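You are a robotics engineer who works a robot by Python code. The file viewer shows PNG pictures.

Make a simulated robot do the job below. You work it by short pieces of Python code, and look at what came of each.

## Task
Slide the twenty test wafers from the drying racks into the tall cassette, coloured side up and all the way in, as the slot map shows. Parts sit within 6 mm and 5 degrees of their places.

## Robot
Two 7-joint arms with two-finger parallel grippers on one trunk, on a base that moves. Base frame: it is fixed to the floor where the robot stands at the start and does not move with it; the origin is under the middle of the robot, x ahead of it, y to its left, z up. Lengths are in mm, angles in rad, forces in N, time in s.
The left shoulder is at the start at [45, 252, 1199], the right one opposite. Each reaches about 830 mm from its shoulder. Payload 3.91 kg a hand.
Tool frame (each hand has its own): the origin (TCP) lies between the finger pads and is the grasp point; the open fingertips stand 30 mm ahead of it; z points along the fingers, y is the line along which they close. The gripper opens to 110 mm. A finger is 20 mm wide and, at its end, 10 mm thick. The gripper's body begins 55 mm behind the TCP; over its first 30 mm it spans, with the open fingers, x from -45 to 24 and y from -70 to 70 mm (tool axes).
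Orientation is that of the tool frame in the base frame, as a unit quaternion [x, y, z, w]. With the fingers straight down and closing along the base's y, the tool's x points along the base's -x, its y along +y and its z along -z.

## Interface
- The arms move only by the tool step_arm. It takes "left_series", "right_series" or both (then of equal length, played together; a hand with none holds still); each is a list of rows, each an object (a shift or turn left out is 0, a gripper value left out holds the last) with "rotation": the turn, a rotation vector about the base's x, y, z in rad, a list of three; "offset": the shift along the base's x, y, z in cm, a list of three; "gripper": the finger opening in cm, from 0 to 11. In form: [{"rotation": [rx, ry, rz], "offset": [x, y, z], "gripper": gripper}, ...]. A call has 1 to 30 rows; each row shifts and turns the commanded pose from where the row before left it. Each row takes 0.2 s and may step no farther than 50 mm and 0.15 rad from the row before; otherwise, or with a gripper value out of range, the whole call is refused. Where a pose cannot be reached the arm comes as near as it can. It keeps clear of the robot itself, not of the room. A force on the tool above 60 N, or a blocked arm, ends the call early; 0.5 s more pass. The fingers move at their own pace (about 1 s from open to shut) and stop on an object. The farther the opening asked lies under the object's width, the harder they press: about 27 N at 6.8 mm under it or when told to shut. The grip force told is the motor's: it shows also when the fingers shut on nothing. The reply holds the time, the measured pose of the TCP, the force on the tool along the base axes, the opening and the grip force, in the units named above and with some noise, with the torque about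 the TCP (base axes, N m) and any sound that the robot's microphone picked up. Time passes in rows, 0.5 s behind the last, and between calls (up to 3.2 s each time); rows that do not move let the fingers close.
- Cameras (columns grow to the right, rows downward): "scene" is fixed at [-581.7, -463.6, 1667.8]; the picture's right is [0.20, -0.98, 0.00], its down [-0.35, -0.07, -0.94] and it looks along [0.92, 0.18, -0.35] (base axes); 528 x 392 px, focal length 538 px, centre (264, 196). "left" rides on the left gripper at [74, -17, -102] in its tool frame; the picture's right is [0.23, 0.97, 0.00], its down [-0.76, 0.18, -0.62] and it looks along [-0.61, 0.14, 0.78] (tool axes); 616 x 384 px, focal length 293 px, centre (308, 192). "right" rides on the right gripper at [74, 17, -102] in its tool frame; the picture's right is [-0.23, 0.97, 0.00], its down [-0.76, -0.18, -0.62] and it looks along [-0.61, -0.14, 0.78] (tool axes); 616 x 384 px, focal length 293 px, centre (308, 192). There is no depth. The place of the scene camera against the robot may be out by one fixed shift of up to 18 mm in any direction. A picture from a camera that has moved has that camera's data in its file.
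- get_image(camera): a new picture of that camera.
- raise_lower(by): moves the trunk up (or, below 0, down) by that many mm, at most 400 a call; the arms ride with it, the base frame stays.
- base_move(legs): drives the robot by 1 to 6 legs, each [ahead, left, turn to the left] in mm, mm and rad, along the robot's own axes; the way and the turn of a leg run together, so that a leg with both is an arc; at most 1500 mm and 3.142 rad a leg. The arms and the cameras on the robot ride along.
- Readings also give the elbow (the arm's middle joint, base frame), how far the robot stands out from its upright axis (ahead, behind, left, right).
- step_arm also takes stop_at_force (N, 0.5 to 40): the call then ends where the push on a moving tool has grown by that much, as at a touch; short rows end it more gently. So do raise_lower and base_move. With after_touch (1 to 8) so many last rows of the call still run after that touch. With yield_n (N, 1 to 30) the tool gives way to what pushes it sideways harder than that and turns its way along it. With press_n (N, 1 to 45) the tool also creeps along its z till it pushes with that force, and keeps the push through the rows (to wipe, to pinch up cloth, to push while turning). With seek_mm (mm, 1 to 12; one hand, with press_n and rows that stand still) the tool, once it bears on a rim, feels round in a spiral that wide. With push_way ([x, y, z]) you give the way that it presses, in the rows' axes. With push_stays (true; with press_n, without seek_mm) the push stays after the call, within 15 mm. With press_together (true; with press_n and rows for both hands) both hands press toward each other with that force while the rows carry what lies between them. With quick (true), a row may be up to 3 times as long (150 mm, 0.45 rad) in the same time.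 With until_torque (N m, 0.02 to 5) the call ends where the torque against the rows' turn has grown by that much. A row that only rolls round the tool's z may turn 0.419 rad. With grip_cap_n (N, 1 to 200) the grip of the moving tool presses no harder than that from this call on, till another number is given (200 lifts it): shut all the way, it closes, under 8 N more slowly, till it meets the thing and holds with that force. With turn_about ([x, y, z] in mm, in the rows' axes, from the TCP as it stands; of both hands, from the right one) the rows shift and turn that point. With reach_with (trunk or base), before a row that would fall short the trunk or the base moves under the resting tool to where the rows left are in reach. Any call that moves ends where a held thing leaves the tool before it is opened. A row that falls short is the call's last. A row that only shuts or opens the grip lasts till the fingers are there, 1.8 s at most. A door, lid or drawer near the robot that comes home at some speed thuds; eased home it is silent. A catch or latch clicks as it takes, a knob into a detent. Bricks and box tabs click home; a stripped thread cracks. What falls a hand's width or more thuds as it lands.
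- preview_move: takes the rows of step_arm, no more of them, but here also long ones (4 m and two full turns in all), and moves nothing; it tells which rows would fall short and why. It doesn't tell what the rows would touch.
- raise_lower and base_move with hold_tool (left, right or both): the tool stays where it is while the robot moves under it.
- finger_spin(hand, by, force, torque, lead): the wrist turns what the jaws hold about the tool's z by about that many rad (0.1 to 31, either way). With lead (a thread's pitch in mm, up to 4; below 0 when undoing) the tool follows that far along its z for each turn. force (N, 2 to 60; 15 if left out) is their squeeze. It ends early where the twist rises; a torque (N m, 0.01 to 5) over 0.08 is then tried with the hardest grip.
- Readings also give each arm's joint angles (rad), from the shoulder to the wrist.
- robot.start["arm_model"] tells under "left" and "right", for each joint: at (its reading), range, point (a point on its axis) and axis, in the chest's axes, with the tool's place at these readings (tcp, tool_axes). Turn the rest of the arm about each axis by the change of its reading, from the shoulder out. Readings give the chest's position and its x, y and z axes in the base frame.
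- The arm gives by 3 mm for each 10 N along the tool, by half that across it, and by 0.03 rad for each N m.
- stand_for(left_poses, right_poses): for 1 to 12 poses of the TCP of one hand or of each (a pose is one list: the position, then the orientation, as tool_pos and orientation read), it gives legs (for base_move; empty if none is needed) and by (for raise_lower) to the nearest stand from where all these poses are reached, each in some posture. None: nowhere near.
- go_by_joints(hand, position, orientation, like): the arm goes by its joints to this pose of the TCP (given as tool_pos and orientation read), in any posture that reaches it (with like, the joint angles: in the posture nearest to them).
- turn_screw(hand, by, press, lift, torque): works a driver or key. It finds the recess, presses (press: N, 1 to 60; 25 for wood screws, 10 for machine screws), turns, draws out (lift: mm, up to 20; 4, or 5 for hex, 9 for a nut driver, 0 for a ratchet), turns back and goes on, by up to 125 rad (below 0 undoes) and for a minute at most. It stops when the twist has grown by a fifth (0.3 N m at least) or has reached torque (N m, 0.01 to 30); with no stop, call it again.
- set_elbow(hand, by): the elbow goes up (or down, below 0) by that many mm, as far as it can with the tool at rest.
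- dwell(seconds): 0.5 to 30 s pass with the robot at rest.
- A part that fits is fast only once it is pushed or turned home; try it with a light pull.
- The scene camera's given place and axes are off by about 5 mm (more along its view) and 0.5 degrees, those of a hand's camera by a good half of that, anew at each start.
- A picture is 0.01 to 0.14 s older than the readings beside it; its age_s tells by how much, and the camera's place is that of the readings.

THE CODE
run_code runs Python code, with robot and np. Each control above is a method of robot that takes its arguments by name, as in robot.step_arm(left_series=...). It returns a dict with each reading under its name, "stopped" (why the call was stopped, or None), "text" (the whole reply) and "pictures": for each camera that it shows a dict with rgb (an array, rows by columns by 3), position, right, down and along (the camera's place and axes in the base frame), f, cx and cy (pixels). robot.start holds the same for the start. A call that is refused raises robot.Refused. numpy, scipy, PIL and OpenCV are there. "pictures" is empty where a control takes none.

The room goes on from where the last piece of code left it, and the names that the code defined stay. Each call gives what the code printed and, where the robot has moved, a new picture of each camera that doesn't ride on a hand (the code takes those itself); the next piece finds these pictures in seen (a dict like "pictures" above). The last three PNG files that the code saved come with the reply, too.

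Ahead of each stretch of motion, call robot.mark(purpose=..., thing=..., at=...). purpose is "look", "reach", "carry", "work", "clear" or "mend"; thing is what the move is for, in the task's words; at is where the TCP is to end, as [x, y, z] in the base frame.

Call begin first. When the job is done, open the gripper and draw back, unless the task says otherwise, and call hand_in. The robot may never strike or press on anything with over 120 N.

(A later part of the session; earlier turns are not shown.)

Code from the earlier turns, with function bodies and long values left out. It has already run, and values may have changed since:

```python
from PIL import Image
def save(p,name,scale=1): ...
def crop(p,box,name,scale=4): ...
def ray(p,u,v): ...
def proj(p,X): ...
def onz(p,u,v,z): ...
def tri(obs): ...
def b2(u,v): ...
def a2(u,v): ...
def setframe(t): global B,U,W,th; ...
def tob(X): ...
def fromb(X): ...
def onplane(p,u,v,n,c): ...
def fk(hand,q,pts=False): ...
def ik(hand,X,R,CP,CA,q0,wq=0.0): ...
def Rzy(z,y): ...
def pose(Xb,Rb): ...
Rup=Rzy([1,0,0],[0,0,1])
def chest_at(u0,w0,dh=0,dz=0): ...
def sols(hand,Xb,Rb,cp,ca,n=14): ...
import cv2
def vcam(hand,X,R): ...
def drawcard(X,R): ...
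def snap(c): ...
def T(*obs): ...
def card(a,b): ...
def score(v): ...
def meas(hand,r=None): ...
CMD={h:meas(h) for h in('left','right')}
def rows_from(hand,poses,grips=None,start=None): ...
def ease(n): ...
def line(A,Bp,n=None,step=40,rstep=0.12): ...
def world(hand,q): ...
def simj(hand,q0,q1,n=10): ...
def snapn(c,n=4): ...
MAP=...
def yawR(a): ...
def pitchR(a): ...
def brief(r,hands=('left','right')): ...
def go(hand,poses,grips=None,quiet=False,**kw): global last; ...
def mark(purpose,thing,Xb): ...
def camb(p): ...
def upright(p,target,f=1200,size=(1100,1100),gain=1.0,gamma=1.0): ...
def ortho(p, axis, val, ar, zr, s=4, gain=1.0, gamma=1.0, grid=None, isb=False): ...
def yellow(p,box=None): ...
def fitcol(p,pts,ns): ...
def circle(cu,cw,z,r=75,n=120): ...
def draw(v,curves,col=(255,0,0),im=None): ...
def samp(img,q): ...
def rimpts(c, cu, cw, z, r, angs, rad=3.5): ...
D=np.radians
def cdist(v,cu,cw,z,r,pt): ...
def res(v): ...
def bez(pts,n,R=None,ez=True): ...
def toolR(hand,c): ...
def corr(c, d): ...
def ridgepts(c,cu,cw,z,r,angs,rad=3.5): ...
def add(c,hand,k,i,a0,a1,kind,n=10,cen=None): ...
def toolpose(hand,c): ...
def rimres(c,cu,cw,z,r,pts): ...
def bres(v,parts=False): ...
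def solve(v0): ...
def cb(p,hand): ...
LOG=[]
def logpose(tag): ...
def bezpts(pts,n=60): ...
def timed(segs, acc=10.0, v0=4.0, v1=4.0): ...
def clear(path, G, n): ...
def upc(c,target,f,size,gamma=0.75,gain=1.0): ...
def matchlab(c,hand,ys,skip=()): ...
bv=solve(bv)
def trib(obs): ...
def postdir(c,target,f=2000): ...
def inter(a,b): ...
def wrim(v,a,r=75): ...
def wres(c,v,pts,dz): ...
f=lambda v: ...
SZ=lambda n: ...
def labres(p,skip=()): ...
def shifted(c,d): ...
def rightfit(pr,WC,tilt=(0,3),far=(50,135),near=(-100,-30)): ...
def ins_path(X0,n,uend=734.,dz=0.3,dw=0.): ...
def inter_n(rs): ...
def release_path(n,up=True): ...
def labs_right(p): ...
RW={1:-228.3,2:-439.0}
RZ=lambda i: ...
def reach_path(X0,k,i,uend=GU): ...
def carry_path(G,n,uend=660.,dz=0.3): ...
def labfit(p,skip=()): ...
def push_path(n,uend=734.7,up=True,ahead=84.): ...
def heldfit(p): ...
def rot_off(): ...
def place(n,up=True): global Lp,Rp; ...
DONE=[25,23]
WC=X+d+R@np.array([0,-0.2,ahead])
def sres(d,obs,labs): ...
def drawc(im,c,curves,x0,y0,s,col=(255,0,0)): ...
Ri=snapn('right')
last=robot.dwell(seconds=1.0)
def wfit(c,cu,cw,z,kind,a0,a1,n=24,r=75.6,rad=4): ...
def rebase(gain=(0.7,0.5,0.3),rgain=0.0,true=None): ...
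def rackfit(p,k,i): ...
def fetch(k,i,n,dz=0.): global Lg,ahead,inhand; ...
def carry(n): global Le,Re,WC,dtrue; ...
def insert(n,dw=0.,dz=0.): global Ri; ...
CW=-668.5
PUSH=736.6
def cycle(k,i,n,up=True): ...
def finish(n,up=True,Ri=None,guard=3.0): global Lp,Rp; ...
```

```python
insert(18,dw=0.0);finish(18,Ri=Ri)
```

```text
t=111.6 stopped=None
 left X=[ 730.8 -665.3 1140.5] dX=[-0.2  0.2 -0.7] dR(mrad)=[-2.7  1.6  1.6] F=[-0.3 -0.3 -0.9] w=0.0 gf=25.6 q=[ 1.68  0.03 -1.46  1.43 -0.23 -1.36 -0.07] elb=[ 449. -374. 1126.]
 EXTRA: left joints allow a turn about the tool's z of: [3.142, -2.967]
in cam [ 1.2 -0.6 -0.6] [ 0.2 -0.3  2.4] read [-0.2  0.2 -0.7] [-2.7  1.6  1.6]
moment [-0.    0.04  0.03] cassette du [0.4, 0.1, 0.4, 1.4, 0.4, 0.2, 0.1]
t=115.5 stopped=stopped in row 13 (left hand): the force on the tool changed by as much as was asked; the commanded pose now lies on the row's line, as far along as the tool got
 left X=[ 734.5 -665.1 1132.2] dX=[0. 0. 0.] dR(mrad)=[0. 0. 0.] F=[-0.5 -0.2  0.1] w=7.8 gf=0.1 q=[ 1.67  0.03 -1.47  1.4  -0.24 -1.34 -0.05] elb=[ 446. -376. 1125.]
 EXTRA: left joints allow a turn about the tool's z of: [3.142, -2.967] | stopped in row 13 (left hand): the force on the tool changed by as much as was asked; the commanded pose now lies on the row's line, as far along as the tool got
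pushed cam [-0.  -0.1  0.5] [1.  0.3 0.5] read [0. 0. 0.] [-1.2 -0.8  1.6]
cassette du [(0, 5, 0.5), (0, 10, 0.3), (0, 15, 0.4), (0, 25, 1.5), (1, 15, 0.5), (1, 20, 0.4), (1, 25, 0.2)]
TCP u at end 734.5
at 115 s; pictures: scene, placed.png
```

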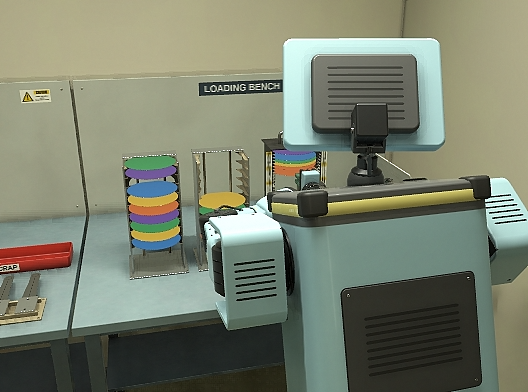

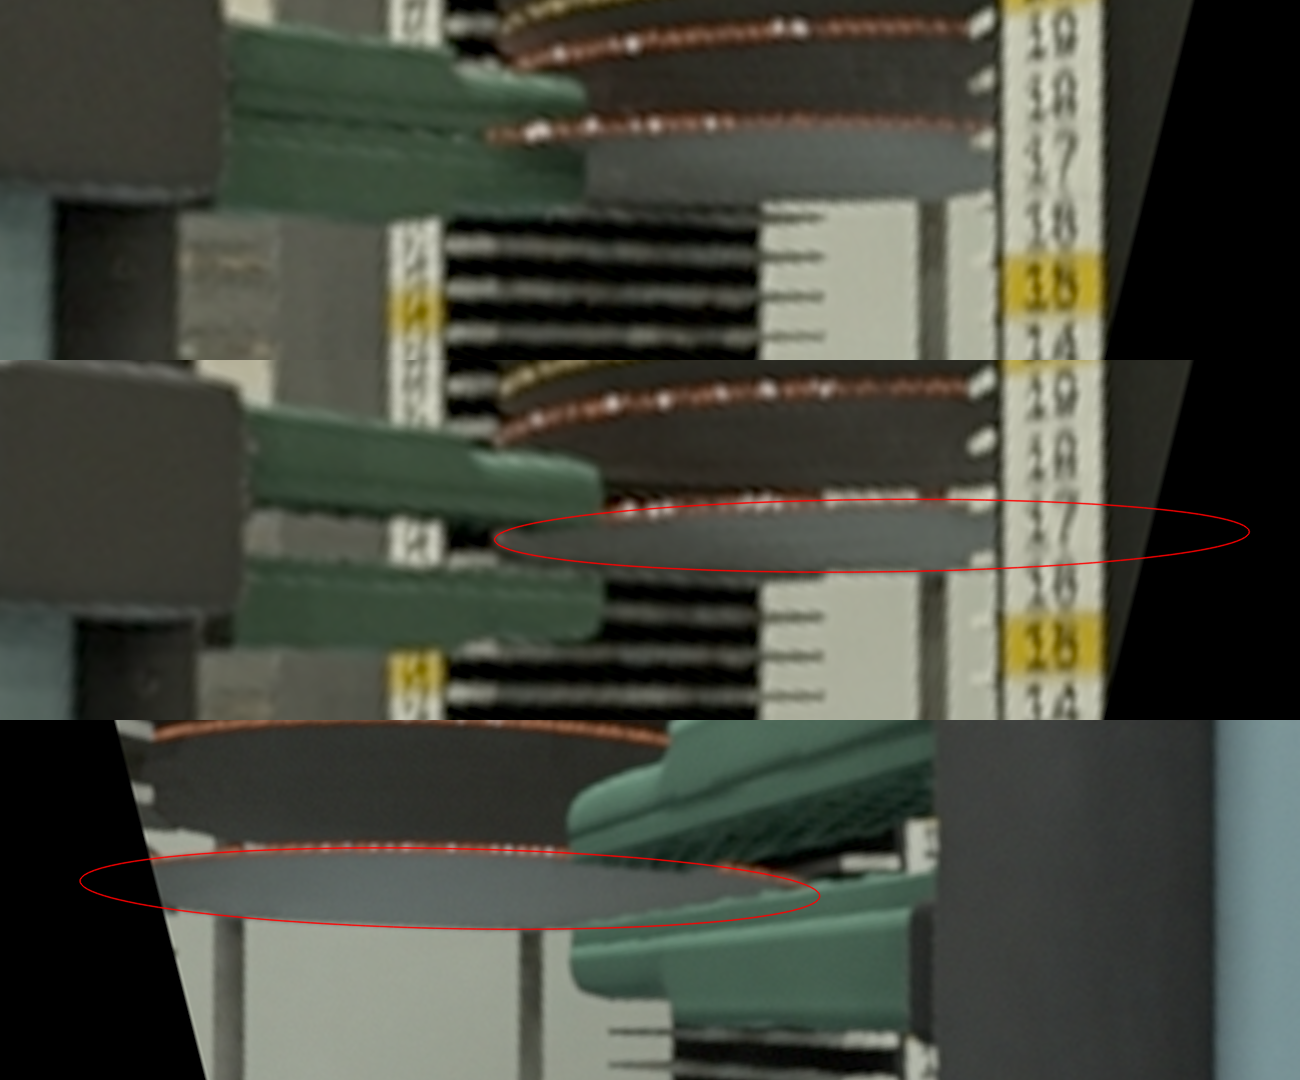

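```python
PUSH=736.2
import shutil
def cycle(k,i,n,up=True):
    print('=== slot',n,MAP[n],'from rack',k,'level',i)
    rebase((0.5,0.6,0.5),0.4)
    fetch(k,i,n);carry(n);insert(n,dw=0.0);finish(n,up=up,Ri=Ri)
    a=Image.open('entry.png');b=Image.open('placed.png');g=Image.open('grip.png').resize((616,384))
    o=Image.new('RGB',(1300,540+384));o.paste(a.resize((650,440)),(0,0));o.paste(b.resize((650,540)),(650,0));o.paste(g,(0,540));o.paste(Image.fromarray(Rp['rgb'].astype(np.uint8)),(650,540));o.save('slot%d.png'%n)
    import os
    for f in('entry.png','placed.png','grip.png'): os.remove(f)
cycle(1,5,17);cycle(1,8,16)
```

```text
=== slot 17 gold from rack 1 level 5
t=119.9 stopped=None
 left X=[ 753.7 -232.  1080.9] dX=[-0.  -3.4 -0.7] dR(mrad)=[-0.8  1.2 -0.4] F=[ 0.2  0.  -0.3] w=0.0 gf=25.8 q=[ 1.55  1.04 -1.44  1.66 -0.42 -0.63  0.27] elb=[ 299.  -85. 1136.]
 EXTRA: left joints allow a turn about the tool's z of: [3.84, -5.585]
grip cam [ 1.5 -2.9 -0.4] [0.7 2.4 1.8] read [-0.  -3.4 -0.7] [-0.8  1.2 -0.4]
true-cmd [ 0.55 -1.43 -0.33] 82 0.4 in hand (left, up, ahead) [ 2.24  0.25 84.74]
t=125.0 stopped=None
 left X=[ 659.  -670.2 1130.7] dX=[-1.   0.5 -2.1] dR(mrad)=[-0.9 -3.9  2.8] F=[0.3 0.5 0. ] w=0.0 gf=25.9 q=[ 1.6   0.06 -1.46  1.68 -0.3  -1.57 -0.12] elb=[ 440. -367. 1101.]
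 EXTRA: left joints allow a turn about the tool's z of: [3.142, -2.793]
entry cam [-1.  -0.1 -0.3] [-1.4 -4.5  2.4] read [-1.   0.5 -2.1] [-0.9 -3.9  2.8]
true-cmd [-1.16 -0.65 -0.01] 3 0.12 wafer-slot w,z [-0.45  0.57]
t=128.3 stopped=None
 left X=[ 732.8 -669.6 1130.6] dX=[ 1.8  0.6 -0.1] dR(mrad)=[-0.9 -3.9  2.8] F=[-0.4 -0.2 -0.3] w=0.0 gf=26.1 q=[ 1.62  0.01 -1.42  1.4  -0.29 -1.34 -0.09] elb=[ 444. -380. 1110.]
 EXTRA: left joints allow a turn about the tool's z of: [3.142, -2.793]
in cam [ 2.  -0.4  1.2] [-1.9 -5.   1.9] read [ 1.8  0.6 -0.1] [-0.9 -3.9  2.8]
moment [ 0.03  0.03 -0.01] cassette du [0.6, 0.3, 0.7, 1.7, 0.8, 0.6, 0.5]
t=132.1 stopped=stopped in row 13 (left hand): the force on the tool changed by as much as was asked; the commanded pose now lies on the row's line, as far along as the tool got
 left X=[ 734.8 -669.9 1122.2] dX=[0. 0. 0.] dR(mrad)=[0. 0. 0.] F=[-1.2 -0.1  0.2] w=8.0 gf=0.2 q=[ 1.62  0.02 -1.43  1.39 -0.3  -1.33 -0.07] elb=[ 444. -377. 1108.]
 EXTRA: left joints allow a turn about the tool's z of: [3.316, -2.793] | stopped in row 13 (left hand): the force on the tool changed by as much as was asked; the commanded pose now lies on the row's line, as far along as the tool got
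pushed cam [ 0.8  0.4 -0.7] [-0.5 -5.9  1.5] read [0. 0. 0.] [-0.9 -3.9  2.8]
cassette du [(0, 5, 0.5), (0, 10, 0.3), (0, 20, 0.5), (0, 25, 1.4), (1, 15, 0.6), (1, 20, 0.5), (1, 25, 0.2)]
TCP u at end 735.2
=== slot 16 purple from rack 1 level 8
t=136.2 stopped=None
 left X=[ 752.  -229.  1164.9] dX=[-1.7 -0.4 -0.7] dR(mrad)=[-1.5  2.4 -1.1] F=[ 0.5 -0.2  0.1] w=0.2 gf=25.7 q=[ 1.6   1.08 -1.27  1.74 -0.06 -0.62 -0.09] elb=[ 293.  -77. 1151.]
 EXTRA: left joints allow a turn about the tool's z of: [3.84, -5.411]
grip cam [-2.3 -0.8 -0.3] [1.7 5.3 0.5] read [-1.7 -0.4 -0.7] [-1.5  2.4 -1.1]
true-cmd [-2.86  0.74  0.16] 44 0.17 in hand (left, up, ahead) [-0.11  0.19 87.57]
t=141.1 stopped=None
 left X=[ 659.7 -669.9 1122.1] dX=[-0.3 -1.5 -1.2] dR(mrad)=[-1.9  5.5  1.6] F=[ 0.5 -0.3  0.1] w=0.2 gf=25.9 q=[ 1.56  0.06 -1.44  1.67 -0.34 -1.56 -0.14] elb=[ 436. -365. 1090.]
 EXTRA: left joints allow a turn about the tool's z of: [3.142, -2.793]
entry cam [ 0.6 -0.6 -0. ] [2.6 4.8 0.1] read [-0.3 -1.5 -1.2] [-1.9  5.5  1.6]
true-cmd [-1.46 -1.05 -0.72] 2 0.19 wafer-slot w,z [-1.04 -0.94]
t=144.6 stopped=None
 left X=[ 729.9 -666.8 1123. ] dX=[0.5 0.6 0.9] dR(mrad)=[-1.5  2.4 -3.5] F=[-1.2 -2.1 -0.2] w=0.2 gf=26.0 q=[ 1.61  0.03 -1.42  1.42 -0.3  -1.34 -0.09] elb=[ 444. -371. 1104.]
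 EXTRA: left joints allow a turn about the tool's z of: [3.316, -2.793]
in cam [ 1.2 -0.2  1.3] [-0.3  4.8 -3.8] read [0.5 0.6 0.9] [-1.5  2.4 -3.5]
moment [-0.02  0.02 -0.11] cassette du [0.2, 0.1, 0.2, 1.2, -0.2, -0.4, -0.6]
t=148.6 stopped=stopped in row 13 (left hand): the force on the tool changed by as much as was asked; the commanded pose now lies on the row's line, as far along as the tool got
 left X=[ 734.  -668.7 1113.4] dX=[0. 0. 0.] dR(mrad)=[0. 0. 0.] F=[-0.3 -0.7  0.4] w=8.0 gf=0.0 q=[ 1.59  0.01 -1.42  1.38 -0.32 -1.32 -0.08] elb=[ 439. -376. 1097.]
 EXTRA: left joints allow a turn about the tool's z of: [3.316, -2.793] | stopped in row 13 (left hand): the force on the tool changed by as much as was asked; the commanded pose now lies on the row's line, as far along as the tool got
pushed cam [0.  1.8 1.1] [-0.2  3.3  4.8] read [0. 0. 0.] [-2.3  3.6  3.5]
cassette du [(0, 5, 0.1), (0, 10, -0.1), (0, 15, 0.7), (0, 20, 0.1), (0, 25, 1.2), (1, 15, -0.3), (1, 20, -0.5), (1, 25, -0.7)]
TCP u at end 734.0
at 149 s; pictures: scene, slot17.png, slot16.png
```

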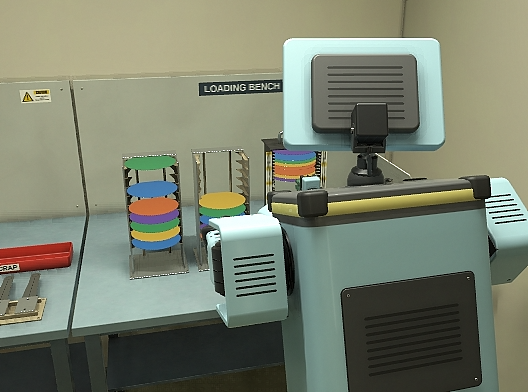

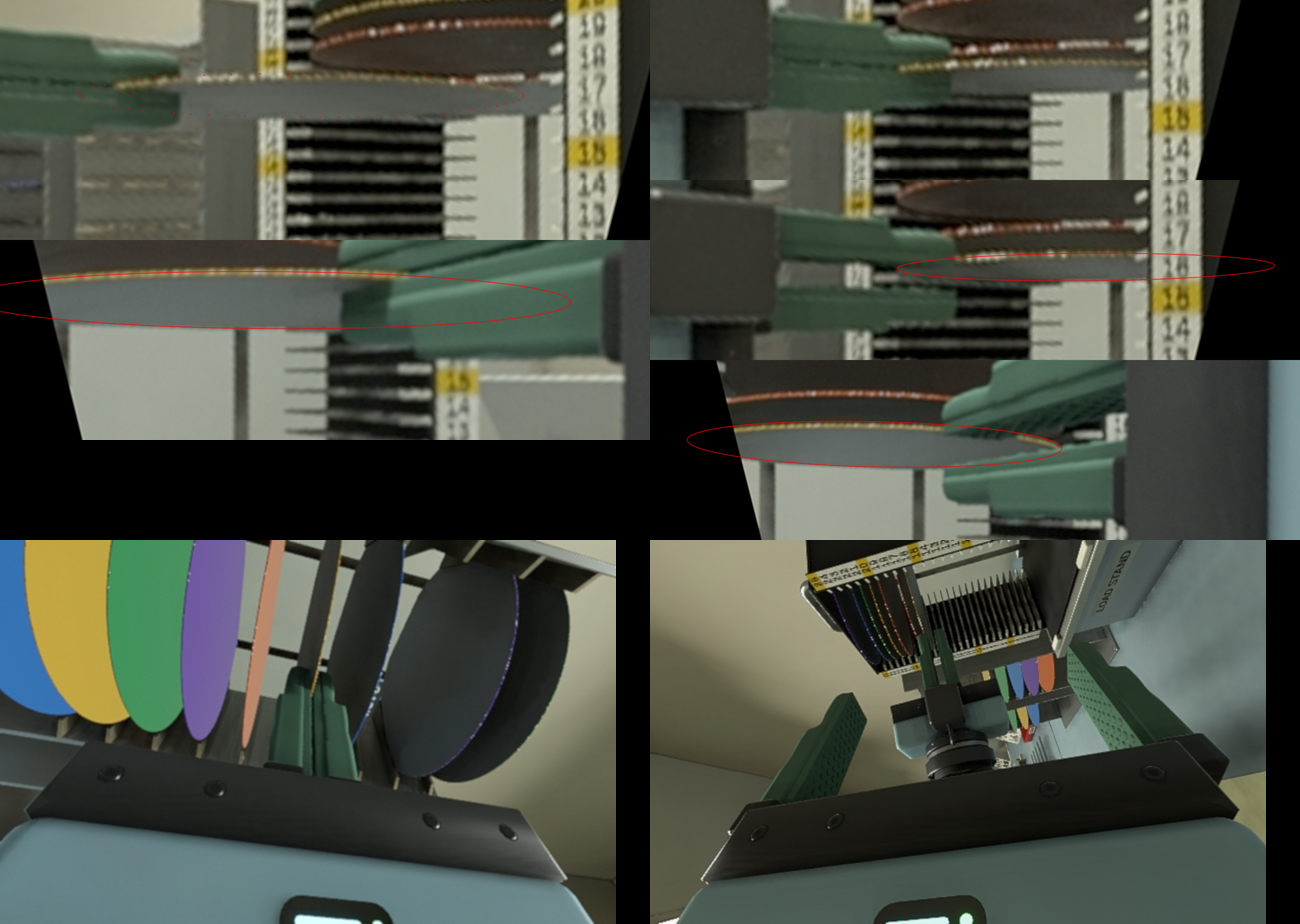

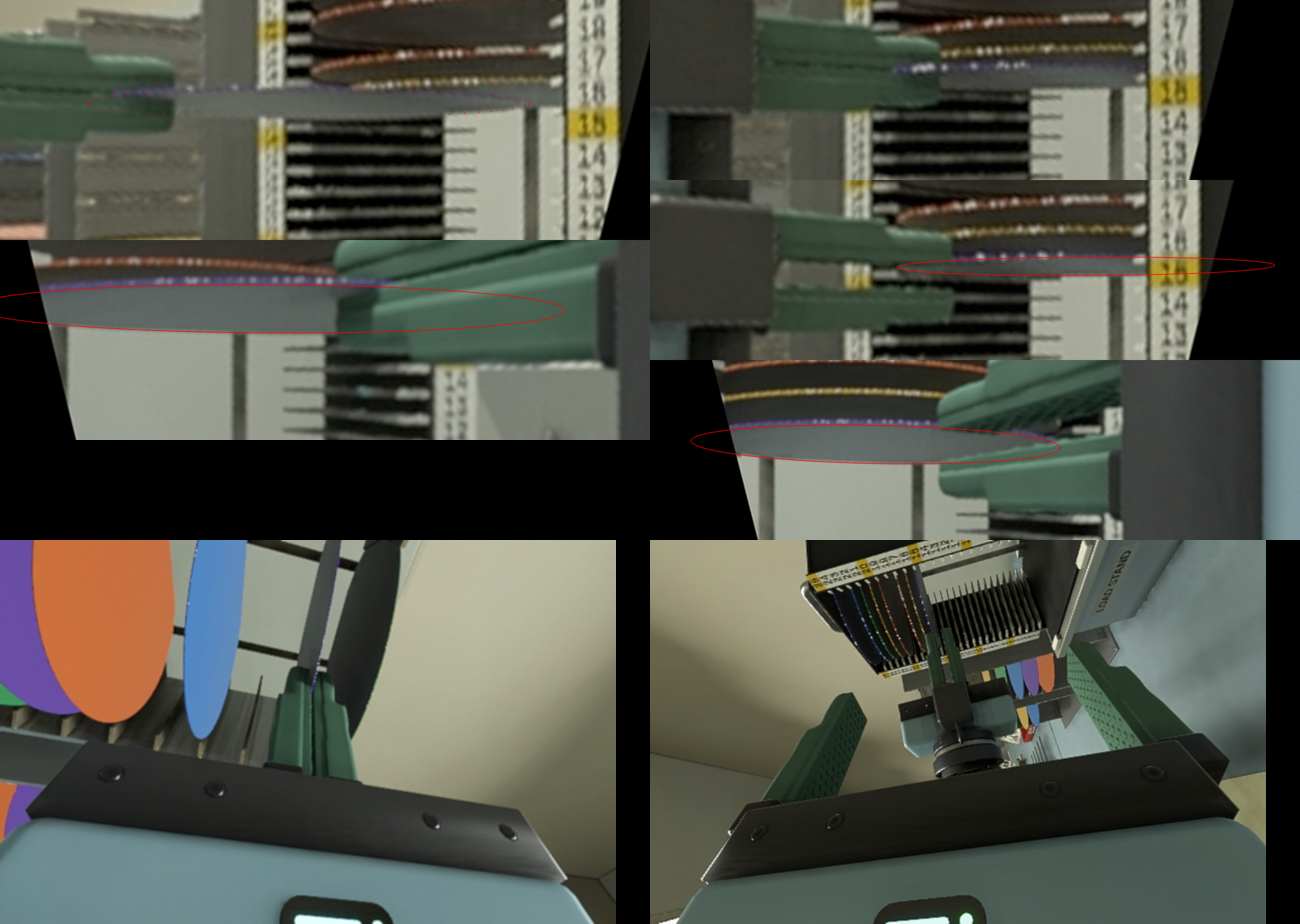

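```python
def carry(n):
    global WC,Le,Re,dtrue
    G=CMD['left'][0];path=carry_path(G,n)
    path=[X+[0,-inhand[0]*np.clip((abs(X[1]-G[1]))/200,0,1),0] for X in path]
    poses=[(X,Rup) for X in path]
    t=robot.preview_move(left_series=rows_from('left',poses))['text'];assert t.startswith('every row'),t
    g=clear(path,G,n);assert g[4:].min()>4,g
    mark('carry','%s wafer to slot %d'%(MAP[n],n),[731,CW,SZ(n)])
    go('left',poses);assert not last['stopped']
    Le=logpose('entry');Re=snapn('right',2)
    d,m,e=labfit(Le,[(1,j) for j in(5,10,15,20,25) if n-2<=j<=n+6 or j==25]);X,R=toolpose('left',camb(Le));dtrue=X+d-CMD['left'][0]
    WC=X+d+R@np.array([inhand[0],-0.1,ahead]);print('true-cmd',dtrue,m,round(e,2),'wafer-slot w,z',(WC[1:]-[CW,SZ(n)]).round(2))
    v=upc(cb(Re,'right'),[760,-660,SZ(n)-5],2000,(1300,480));a=v['rgb'].copy()
    for q in proj(v,circle(*WC,75,60)): cv2.circle(a,(int(q[0]),int(q[1])),2,(255,0,0),-1)
    b=draw(upc(shifted(cb(Le,'left'),d),[780,-700,SZ(n)-5],1500,(1300,400)),[circle(*WC)])
    Image.fromarray(np.vstack([a,b])).save('entry.png')
    # the wafer must be in the fingers and level: its far rim where a level one would have it
    c=cb(Le,'left');Wh=X+R@np.array([inhand[0],-0.1,ahead])
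    pts=rimpts(c,*Wh,75,D(np.linspace(-62,-35,8)),4)
    rr=wres(c,np.r_[Wh,-1000*R[2,2]*-1,1000*R[2,0]],pts,-.35) if len(pts) else np.array([9.])
    print('far rim px',np.median(rr).round(2),len(pts))
    assert m>=2 and e<0.5
import os
def sheet(n):
    a=Image.open('entry.png');b=Image.open('placed.png');g=Image.open('grip.png').resize((616,384))
    o=Image.new('RGB',(1300,540+384));o.paste(a.resize((650,440)),(0,0));o.paste(b.resize((650,540)),(650,0));o.paste(g,(0,540));o.paste(Image.fromarray(Rp['rgb'].astype(np.uint8)),(650,540));o.save('slot%d.png'%n)
    for f in('entry.png','placed.png','grip.png'): os.remove(f)
def cycle(k,i,n,up=True):
    print('=== slot',n,MAP[n],'from rack',k,'level',i)
    rebase((0.5,0.6,0.5),0.15)
    fetch(k,i,n);carry(n);insert(n,dw=-0.2);finish(n,up=up,Ri=Ri);sheet(n)
cycle(1,6,15);cycle(1,9,13);cycle(2,3,12)
```

```text
=== slot 15 blue from rack 1 level 6
t=152.6 stopped=None
 left X=[ 754.7 -226.  1108. ] dX=[ 1.   2.6 -1.6] dR(mrad)=[-2.   0.4  2.3] F=[-0.2 -0.5  2.5] w=0.0 gf=26.0 q=[ 1.51  1.06 -1.3   1.69 -0.29 -0.6   0.11] elb=[ 293.  -78. 1133.]
 EXTRA: left joints allow a turn about the tool's z of: [3.84, -5.585]
grip cam [ 1.   2.9 -1.1] [2.1 0.  5.1] read [ 1.   2.6 -1.6] [-2.   0.4  2.3]
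true-cmd [ 0.52  3.25 -0.97] 78 0.35 in hand (left, up, ahead) [-3.16  0.79 84.4 ]
t=157.5 stopped=None
 left X=[ 660.  -664.5 1112.2] dX=[ 0.   0.8 -1.6] dR(mrad)=[-0.3  3.1 -2.3] F=[-0.8 -0.3 -1.3] w=0.0 gf=26.1 q=[ 1.51  0.07 -1.4   1.68 -0.38 -1.53 -0.17] elb=[ 430. -357. 1073.]
 EXTRA: left joints allow a turn about the tool's z of: [3.491, -2.618]
entry cam [ 0.8  1.2 -0.8] [ 0.3  3.6 -1.4] read [ 0.   0.8 -1.6] [-0.3  3.1 -2.3]
true-cmd [-0.95 -0.16 -0.46] 2 0.03 wafer-slot w,z [-0.28 -0.57]
far rim px 0.53 1
t=161.0 stopped=None
 left X=[ 731.5 -665.3 1111.6] dX=[ 0.5 -0.2 -0.7] dR(mrad)=[-1.9  5.5 -2.3] F=[-0.3  0.5 -0.7] w=0.0 gf=26.3 q=[ 1.56  0.02 -1.38  1.41 -0.35 -1.31 -0.12] elb=[ 436. -374. 1088.]
 EXTRA: left joints allow a turn about the tool's z of: [3.491, -2.618]
in cam [-0.5  0.  -0.9] [ 0.6  3.1 -1.2] read [ 0.5 -0.2 -0.7] [-1.9  5.5 -2.3]
moment [-0.01  0.03 -0.02] cassette du [0.2, 0.3, 0.2, 1.2, -0.3, -0.4, -0.6]
t=164.8 stopped=stopped in row 13 (left hand): the force on the tool changed by as much as was asked; the commanded pose now lies on the row's line, as far along as the tool got
 left X=[ 733.4 -664.5 1102.7] dX=[0. 0. 0.] dR(mrad)=[0. 0. 0.] F=[0.1 0.  0. ] w=8.0 gf=0.0 q=[ 1.54  0.02 -1.39  1.39 -0.37 -1.3  -0.1 ] elb=[ 436. -378. 1086.]
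 EXTRA: left joints allow a turn about the tool's z of: [3.491, -2.618] | stopped in row 13 (left hand): the force on the tool changed by as much as was asked; the commanded pose now lies on the row's line, as far along as the tool got
pushed cam [ 0.2 -1.   0.3] [ 0.9  1.2 -3.6] read [0. 0. 0.] [-1.5  2.4 -3.5]
cassette du [(0, 5, 0.2), (0, 10, 0.1), (0, 20, 0.2), (0, 25, 1.2), (1, 15, -0.3), (1, 20, -0.3), (1, 25, -0.5)]
TCP u at end 733.5
=== slot 13 green from rack 1 level 9
t=168.9 stopped=None
 left X=[ 755.6 -227.9 1192. ] dX=[ 1.9  0.7 -1.6] dR(mrad)=[ 0.   0.  -3.5] F=[0.4 0.2 1.6] w=0.0 gf=25.8 q=[ 1.6   1.06 -1.18  1.72  0.06 -0.61 -0.23] elb=[ 300.  -80. 1156.]
 EXTRA: left joints allow a turn about the tool's z of: [3.665, -5.411]
grip cam [ 2.6 -0.  -0.9] [ 0.4  2.4 -3.4] read [ 1.9  0.7 -1.6] [ 0.   0.  -3.5]
true-cmd [ 2.83  1.11 -1.6 ] 9 0.08 in hand (left, up, ahead) [-0.38  1.4  82.59]
t=173.9 stopped=None
 left X=[ 659.7 -668.4 1093. ] dX=[-0.3 -0.3 -1.8] dR(mrad)=[-0.8  1.2 -0.4] F=[ 0.6  1.  -0.6] w=0.0 gf=26.1 q=[ 1.48  0.06 -1.43  1.65 -0.42 -1.52 -0.14] elb=[ 426. -366. 1065.]
 EXTRA: left joints allow a turn about the tool's z of: [3.491, -2.793]
entry cam [-0.   0.5 -0.4] [ 1.6  1.9 -0.6] read [-0.3 -0.3 -1.8] [-0.8  1.2 -0.4]
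true-cmd [ 0.21 -1.7  -0.64] 3 0.05 wafer-slot w,z [-1.76 -0.6 ]
far rim px 0.24 1
t=177.4 stopped=None
 left X=[ 729.3 -667.5 1093.8] dX=[-1.7 -0.7  0.5] dR(mrad)=[ 0.4  2.  -1.6] F=[0.2 0.2 0.2] w=0.0 gf=25.6 q=[ 1.53  0.02 -1.4   1.38 -0.38 -1.3  -0.09] elb=[ 432. -377. 1081.]
 EXTRA: left joints allow a turn about the tool's z of: [3.491, -2.793]
in cam [-0.  -0.7  0.9] [ 1.6  2.1 -0.5] read [-1.7 -0.7  0.5] [ 0.4  2.  -1.6]
moment [-0.02  0.03 -0.01] cassette du [0.0, 0.3, 0.6, 0.1, 1.1, -0.3, -0.4, -0.6]
t=181.6 stopped=stopped in row 13 (left hand): the force on the tool changed by as much as was asked; the commanded pose now lies on the row's line, as far along as the tool got
 left X=[ 734.7 -667.3 1085.2] dX=[0. 0. 0.] dR(mrad)=[0. 0. 0.] F=[ 0.5 -0.4  0.7] w=8.0 gf=0.3 q=[ 1.52  0.01 -1.4   1.36 -0.4  -1.29 -0.07] elb=[ 431. -380. 1076.]
 EXTRA: left joints allow a turn about the tool's z of: [3.491, -2.793] | stopped in row 13 (left hand): the force on the tool changed by as much as was asked; the commanded pose now lies on the row's line, as far along as the tool got
pushed cam [0.8 0.1 0.3] [0.5 3.3 0.2] read [0. 0. 0.] [ 0.4  2.  -1.6]
cassette du [(0, 5, 0.2), (0, 15, 0.2), (0, 20, 0.1), (0, 25, 1.1), (1, 15, -0.3), (1, 20, -0.4), (1, 25, -0.6)]
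TCP u at end 735.0
=== slot 12 green from rack 2 level 3
t=184.8 stopped=None
 left X=[ 751.4 -439.8 1024.7] dX=[-2.3 -0.5 -0.9] dR(mrad)=[ 1.2  0.8 -4.7] F=[-0.3  0.1  0.5] w=0.0 gf=25.9 q=[ 1.42  0.59 -1.41  1.64 -0.47 -1.02  0.11] elb=[ 379. -194. 1065.]
 EXTRA: left joints allow a turn about the tool's z of: [3.84, -4.189]
grip cam [-1.6 -1.1 -0.5] [ 0.3  1.4 -3.5] read [-2.3 -0.5 -0.9] [ 1.2  0.8 -4.7]
true-cmd [-2.75  1.05  0.06] 39 0.28 in hand (left, up, ahead) [ 0.09 -0.01 87.7 ]
t=188.8 stopped=None
 left X=[ 661.1 -667.8 1082.5] dX=[ 1.1  0.8 -2.8] dR(mrad)=[-1.1  4.3 -1.6] F=[0.3 0.4 0.2] w=0.0 gf=26.2 q=[ 1.43  0.05 -1.4   1.64 -0.46 -1.48 -0.16] elb=[ 416. -367. 1049.]
 EXTRA: left joints allow a turn about the tool's z of: [3.665, -2.618]
entry cam [ 1.2 -0.4 -0.9] [ 1.3  3.2 -2. ] read [ 1.1  0.8 -2.8] [-1.1  4.3 -1.6]
true-cmd [ 1.21 -0.2  -0.56] 2 0.1 wafer-slot w,z [-0.37 -0.64]
far rim px 0.11 2
t=192.2 stopped=None
 left X=[ 729.3 -669.6 1081.3] dX=[ 0.  -1.3 -2.5] dR(mrad)=[-3.5  2.8 -1.6] F=[-0.4  0.1 -0.5] w=0.0 gf=25.7 q=[ 1.48  0.01 -1.36  1.37 -0.43 -1.28 -0.1 ] elb=[ 425. -380. 1066.]
 EXTRA: left joints allow a turn about the tool's z of: [3.665, -2.618]
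in cam [ 1.3 -0.6 -1.3] [-0.7  1.9 -2.4] read [ 0.  -1.3 -2.5] [-3.5  2.8 -1.6]
moment [-0.    0.07 -0.02] cassette du [0.2, 0.3, 0.3, 1.3, -0.2, -0.2, -0.4]
t=196.1 stopped=stopped in row 13 (left hand): the force on the tool changed by as much as was asked; the commanded pose now lies on the row's line, as far along as the tool got
 left X=[ 733.3 -668.3 1075.2] dX=[0. 0. 0.] dR(mrad)=[0. 0. 0.] F=[ 0.7 -1.1  0.1] w=8.0 gf=0.0 q=[ 1.46  0.   -1.36  1.34 -0.45 -1.26 -0.09] elb=[ 428. -384. 1063.]
 EXTRA: left joints allow a turn about the tool's z of: [3.665, -2.618] | stopped in row 13 (left hand): the force on the tool changed by as much as was asked; the commanded pose now lies on the row's line, as far along as the tool got
pushed cam [ 0.7 -0.1 -1. ] [-1.1  2.7 -2.3] read [0. 0. 0.] [-3.5  2.8 -1.6]
cassette du [(0, 5, 0.1), (0, 10, -0.3), (0, 15, 0.2), (0, 20, 0.1), (0, 25, 1.1), (1, 15, -0.2), (1, 20, -0.4), (1, 25, -0.5)]
TCP u at end 733.7
at 196 s; pictures: scene, slot15.png, slot13.png, slot12.png
```

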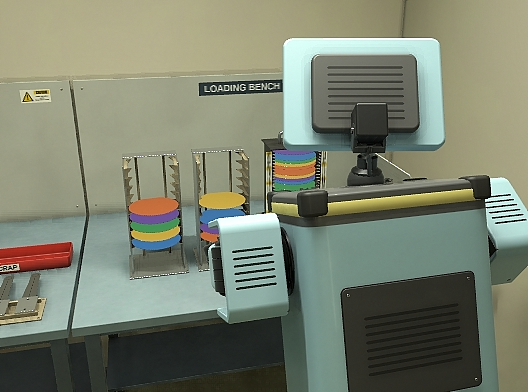

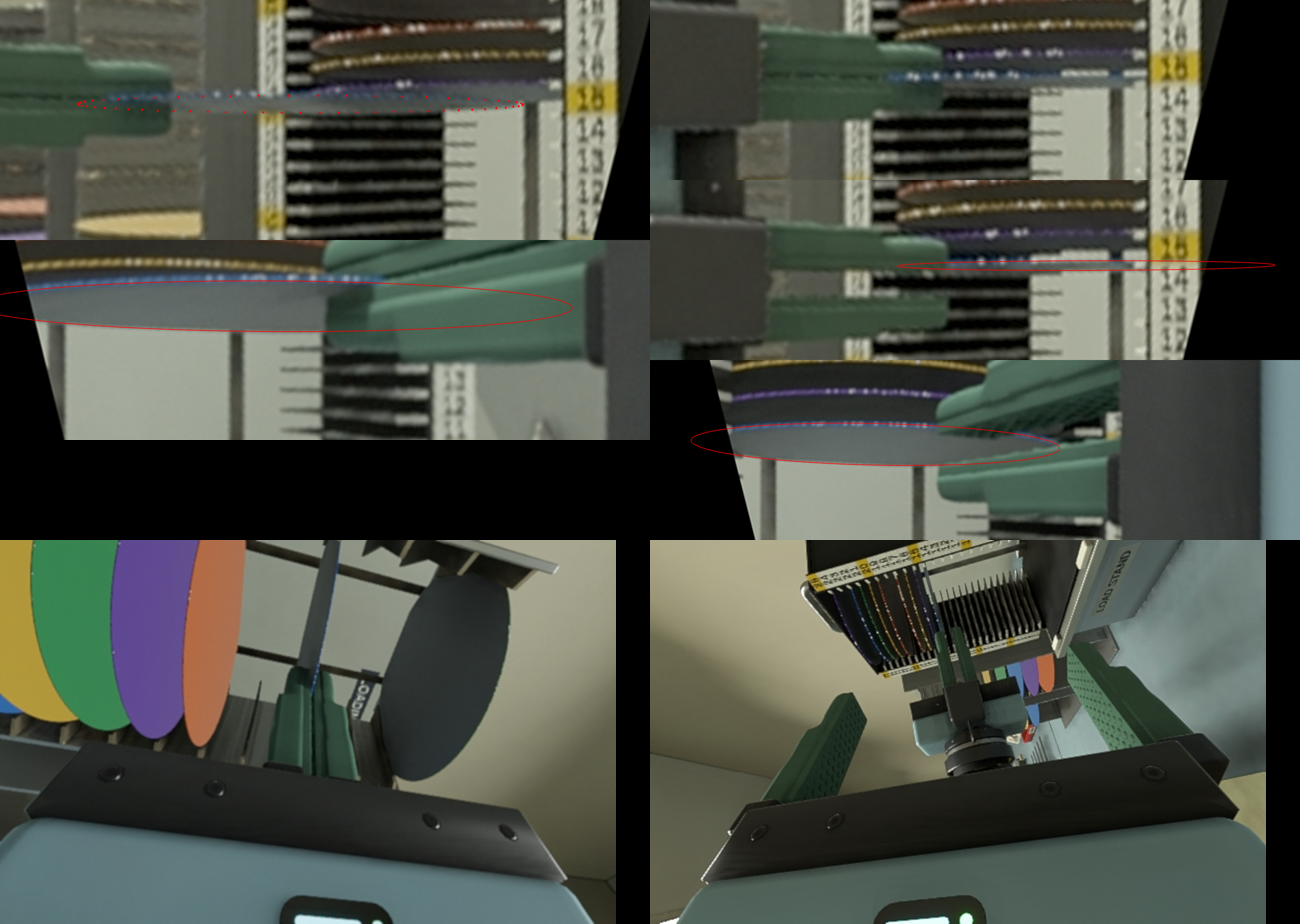

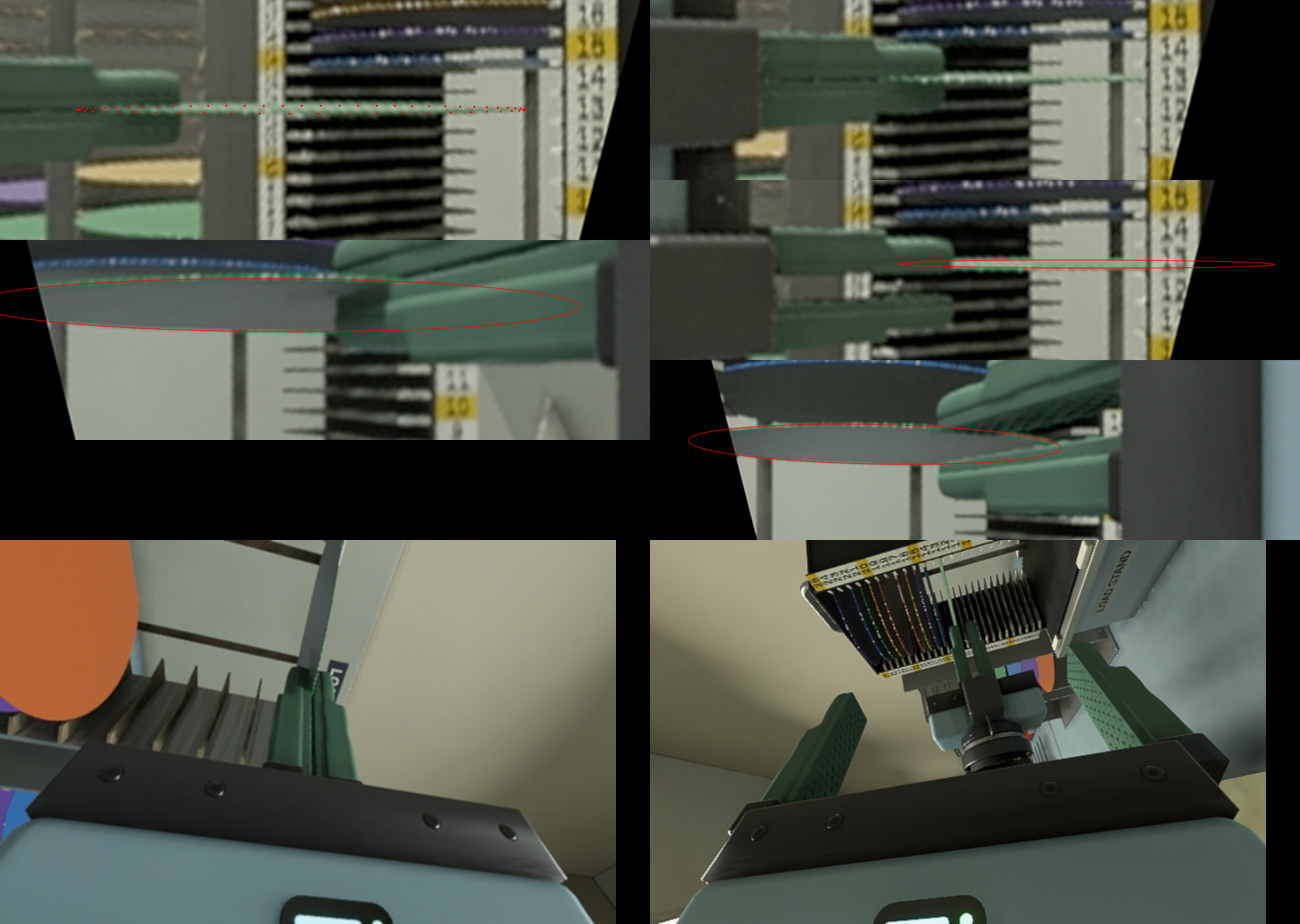

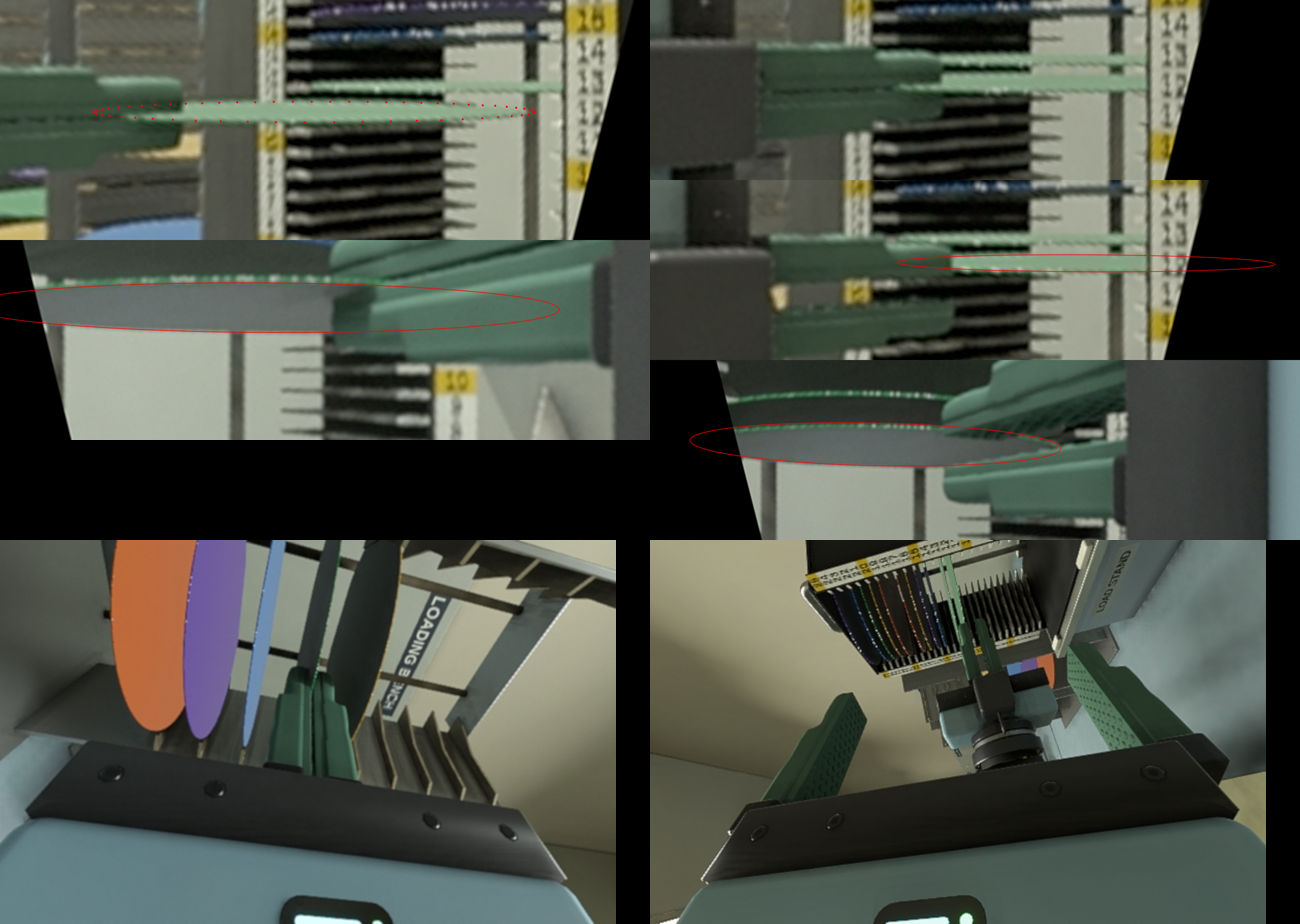

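```python
def finish(n,up=True,Ri=None,guard=3.0):
    global Lp,Rp
    p1,p2=push_path(n,uend=PUSH,up=up,ahead=ahead)
    mark('work','%s wafer in slot %d: let go and push all the way in'%(MAP[n],n),p2[-1][0])
    go('left',p1+p2,[8]*len(p1+p2),stop_at_force=guard)
    if last['stopped']: CMD['left']=(np.r_[CMD['left'][0][0],p2[-1][0][1:]],Rup)
    Lp=logpose('pushed');Rp=snapn('right',2);lr=labs_right(Rp);print('cassette du',[(a[0],a[1],round(a[2],1)) for a in lr])
    e=LOG[-1];ue=CMD['left'][0][0]+(e['dcam'][0]+e['dread'][0])/2;print('TCP u at end',round(ue,1))
    DONE.append(n)
    ims=[upc(cb(Ri,'right'),[790,-660,SZ(n)-5],2000,(1300,360))['rgb']] if Ri else []
    ims.append(draw(upc(cb(Rp,'right'),[790,-660,SZ(n)-5],2000,(1300,360)),[circle(840,CW,SZ(n)-3)]))
    ims.append(draw(upc(cb(Lp,'left'),[800,-690,SZ(n)-5],1000,(1300,360)),[circle(840,CW,SZ(n)-3)]))
    Image.fromarray(np.vstack(ims)).save('placed.png')
    assert ue>732.3,ue
def cycle(k,i,n,up=True):
    print('=== slot',n,MAP[n],'from rack',k,'level',i)
    rebase((0.5,0.5,0.4),0.1)
    fetch(k,i,n);carry(n);insert(n,dw=-0.2);finish(n,up=up,Ri=Ri);sheet(n)
RW[1]=-228.6;RZ=lambda i:941.5+28.0*i
cycle(1,4,11);cycle(1,3,10);cycle(2,4,8)
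```

```text
=== slot 11 orange from rack 1 level 4
t=200.1 stopped=None
 left X=[ 753.7 -229.5 1053.4] dX=[ 0.  -0.6 -0.5] dR(mrad)=[ 0.  -0.   0.4] F=[-0.6 -0.1  0. ] w=0.0 gf=26.2 q=[ 1.34  1.01 -1.22  1.63 -0.48 -0.58  0.22] elb=[ 291.  -90. 1097.]
 EXTRA: left joints allow a turn about the tool's z of: [4.014, -5.585]
grip cam [ 1.   0.6 -0.1] [1.4 3.9 2.6] read [ 0.  -0.6 -0.5] [ 0.  -0.   0.4]
true-cmd [-0.58  1.89  1.34] 55 0.22 in hand (left, up, ahead) [-0.97 -0.79 85.47]
t=205.2 stopped=None
 left X=[ 660.5 -668.9 1076.4] dX=[ 0.5 -1.4  0.7] dR(mrad)=[ 0.  -0.   0.4] F=[ 0.4  0.  -1. ] w=0.0 gf=25.8 q=[ 1.35  0.04 -1.33  1.63 -0.54 -1.45 -0.21] elb=[ 407. -372. 1027.]
 EXTRA: left joints allow a turn about the tool's z of: [3.84, -2.443]
entry cam [ 1.2 -1.6  1.4] [1.1 2.5 2.8] read [ 0.5 -1.4  0.7] [ 0.  -0.   0.4]
true-cmd [-0.21 -1.69  0.63] 2 0.06 wafer-slot w,z [-1.45  0.62]
far rim px 1.17 1
t=208.7 stopped=None
 left X=[ 729.  -667.4 1072.5] dX=[-2.  -1.1 -1.1] dR(mrad)=[ 0.  -0.   0.4] F=[ 0.6  0.5 -0.7] w=0.0 gf=26.5 q=[ 1.41 -0.01 -1.3   1.36 -0.51 -1.25 -0.14] elb=[ 418. -387. 1049.]
 EXTRA: left joints allow a turn about the tool's z of: [3.665, -2.443]
in cam [ 0.2 -1.4 -1. ] [1.  1.6 2.8] read [-2.  -1.1 -1.1] [ 0.  -0.   0.4]
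moment [ 0.02 -0.01 -0.04] cassette du [0.3, 0.5, 0.4, 1.4, 0.2, 0.1, 0.0]
t=212.4 stopped=stopped in row 13 (left hand): the force on the tool changed by as much as was asked; the commanded pose now lies on the row's line, as far along as the tool got
 left X=[ 733.4 -667.5 1064.7] dX=[0. 0. 0.] dR(mrad)=[0. 0. 0.] F=[-0.6  0.4  0.7] w=7.9 gf=0.3 q=[ 1.41 -0.01 -1.31  1.33 -0.52 -1.23 -0.12] elb=[ 417. -388. 1049.]
 EXTRA: left joints allow a turn about the tool's z of: [3.665, -2.443] | stopped in row 13 (left hand): the force on the tool changed by as much as was asked; the commanded pose now lies on the row's line, as far along as the tool got
pushed cam [ 0.5 -0.4  0.3] [ 2.5 -0.1  4.7] read [ 0.  -0.7 -0.5] [ 0.  -0.   0.4]
cassette du [(0, 5, 0.2), (0, 15, 0.2), (0, 20, 0.1), (0, 25, 1.1), (1, 15, -0.0), (1, 20, -0.1), (1, 25, -0.3)]
TCP u at end 733.6
=== slot 10 purple from rack 1 level 3
t=216.4 stopped=None
 left X=[ 751.8 -226.9 1026. ] dX=[-1.9  2.   0.1] dR(mrad)=[ 0.  -0.   0.4] F=[-1.  -0.3 -0.6] w=0.0 gf=26.1 q=[ 1.25  0.98 -1.16  1.58 -0.59 -0.56  0.27] elb=[ 288.  -97. 1080.]
 EXTRA: left joints allow a turn about the tool's z of: [4.014, -5.76]
grip cam [1.4 1.6 0.1] [0.4 2.8 1.6] read [-1.9  2.   0.1] [ 0.  -0.   0.4]
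true-cmd [-0.87  2.9   0.6 ] 39 0.22 in hand (left, up, ahead) [-2.45 -0.59 86.32]
t=221.4 stopped=None
 left X=[ 660.7 -667.7 1064.5] dX=[ 0.7 -1.6 -1.7] dR(mrad)=[ 0.  -0.   0.4] F=[-0.4  0.2 -0.9] w=0.0 gf=26.1 q=[ 1.28  0.03 -1.29  1.62 -0.59 -1.41 -0.24] elb=[ 398. -374. 1012.]
 EXTRA: left joints allow a turn about the tool's z of: [3.84, -2.269]
entry cam [ 2.1 -0.4 -0.3] [3.7 2.5 3.1] read [ 0.7 -1.6 -1.7] [ 0.  -0.   0.4]
true-cmd [ 0.46 -1.3   0.02] 2 0.19 wafer-slot w,z [-1.04 -0.  ]
far rim px 9.0 0
t=224.7 stopped=None
 left X=[ 731.6 -665.4 1063.6] dX=[ 0.9 -0.2 -0.8] dR(mrad)=[ 0.  -0.   0.4] F=[-0.1  0.  -0.3] w=0.0 gf=25.4 q=[ 1.35 -0.02 -1.24  1.34 -0.56 -1.21 -0.17] elb=[ 410. -390. 1031.]
 EXTRA: left joints allow a turn about the tool's z of: [3.665, -2.269]
in cam [ 1.5 -0.9  0.3] [2.1 0.8 1. ] read [ 0.9 -0.2 -0.8] [ 0.  -0.   0.4]
moment [ 0.02 -0.01  0.  ] cassette du [0.3, 0.3, 0.4, 1.4, 0.3, 0.2, 0.0]
t=228.8 stopped=stopped in row 13 (left hand): the force on the tool changed by as much as was asked; the commanded pose now lies on the row's line, as far along as the tool got
 left X=[ 733.6 -666.6 1055.6] dX=[0. 0. 0.] dR(mrad)=[0. 0. 0.] F=[-0.2 -1.   1.5] w=7.9 gf=0.5 q=[ 1.35 -0.03 -1.25  1.32 -0.58 -1.2  -0.15] elb=[ 405. -391. 1033.]
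 EXTRA: left joints allow a turn about the tool's z of: [3.665, -2.269] | stopped in row 13 (left hand): the force on the tool changed by as much as was asked; the commanded pose now lies on the row's line, as far along as the tool got
pushed cam [ 1.8 -1.   1.1] [1.8 1.3 1.8] read [ 0.  -1.2 -0. ] [ 0.  -0.   0.4]
cassette du [(0, 5, 2.7), (0, 15, 0.3), (0, 20, 0.2), (0, 25, 1.3), (1, 15, 0.1), (1, 20, 0.0), (1, 25, -0.2)]
TCP u at end 734.6
=== slot 8 gold from rack 2 level 4
t=232.0 stopped=None
 left X=[ 754.2 -438.9 1053.1] dX=[ 0.5  0.4 -0.8] dR(mrad)=[0.9 3.9 0.4] F=[0.7 0.  0.5] w=0.0 gf=26.2 q=[ 1.27  0.55 -1.13  1.68 -0.44 -0.96 -0.14] elb=[ 365. -204. 1035.]
 EXTRA: left joints allow a turn about the tool's z of: [3.84, -3.316]
grip cam [-0.6  0.2  1.2] [ 1.8  2.5 -1.1] read [ 0.5  0.4 -0.8] [0.9 3.9 0.4]
true-cmd [-0.14  0.86  0.73] 55 0.26 in hand (left, up, ahead) [-0.29 -0.4  85.02]
t=236.1 stopped=None
 left X=[ 660.4 -667.3 1046.6] dX=[ 0.4  1.  -0.6] dR(mrad)=[-1.5  2.4 -3.5] F=[ 0.2  0.2 -0.5] w=0.0 gf=26.0 q=[ 1.23  0.03 -1.28  1.59 -0.65 -1.37 -0.23] elb=[ 386. -377.  997.]
 EXTRA: left joints allow a turn about the tool's z of: [3.84, -2.269]
entry cam [ 0.7 -0.5  0.3] [1.6 3.  0.7] read [ 0.4  1.  -0.6] [-1.5  2.4 -3.5]
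true-cmd [ 0.68 -0.2   0.45] 3 0.35 wafer-slot w,z [-0.14  0.39]
far rim px 0.44 1
t=239.5 stopped=None
 left X=[ 732.7 -667.  1044.3] dX=[ 1.7  1.1 -0.9] dR(mrad)=[-1.5  2.4 -3.5] F=[ 0.4 -0.4  0.3] w=0.0 gf=26.1 q=[ 1.3  -0.04 -1.22  1.31 -0.62 -1.17 -0.16] elb=[ 399. -396. 1021.]
 EXTRA: left joints allow a turn about the tool's z of: [3.665, -2.269]
in cam [2.4 0.5 0.6] [ 1.4  3.1 -0.6] read [ 1.7  1.1 -0.9] [-1.5  2.4 -3.5]
moment [0.01 0.03 0.  ] cassette du [0.1, 0.3, 0.2, 1.2, -0.1, -0.1, -0.2]
t=243.5 stopped=stopped in row 13 (left hand): the force on the tool changed by as much as was asked; the commanded pose now lies on the row's line, as far along as the tool got
 left X=[ 735.  -666.3 1037. ] dX=[0. 0. 0.] dR(mrad)=[0. 0. 0.] F=[-1.1 -0.   0.7] w=8.0 gf=0.0 q=[ 1.3  -0.04 -1.23  1.28 -0.63 -1.16 -0.13] elb=[ 398. -394. 1018.]
 EXTRA: left joints allow a turn about the tool's z of: [3.665, -2.269] | stopped in row 13 (left hand): the force on the tool changed by as much as was asked; the commanded pose now lies on the row's line, as far along as the tool got
pushed cam [-0.8  0.7  1.5] [ 2.7  2.  -0.7] read [0.  1.6 0.4] [ 0.  -0.   0.4]
cassette du [(0, 5, 0.0), (0, 10, 0.3), (0, 15, 0.4), (0, 20, 0.4), (0, 25, 1.5), (1, 15, 0.2), (1, 20, 0.1), (1, 25, -0.1)]
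TCP u at end 734.6
at 243 s; pictures: scene, slot11.png, slot10.png, slot8.png
```

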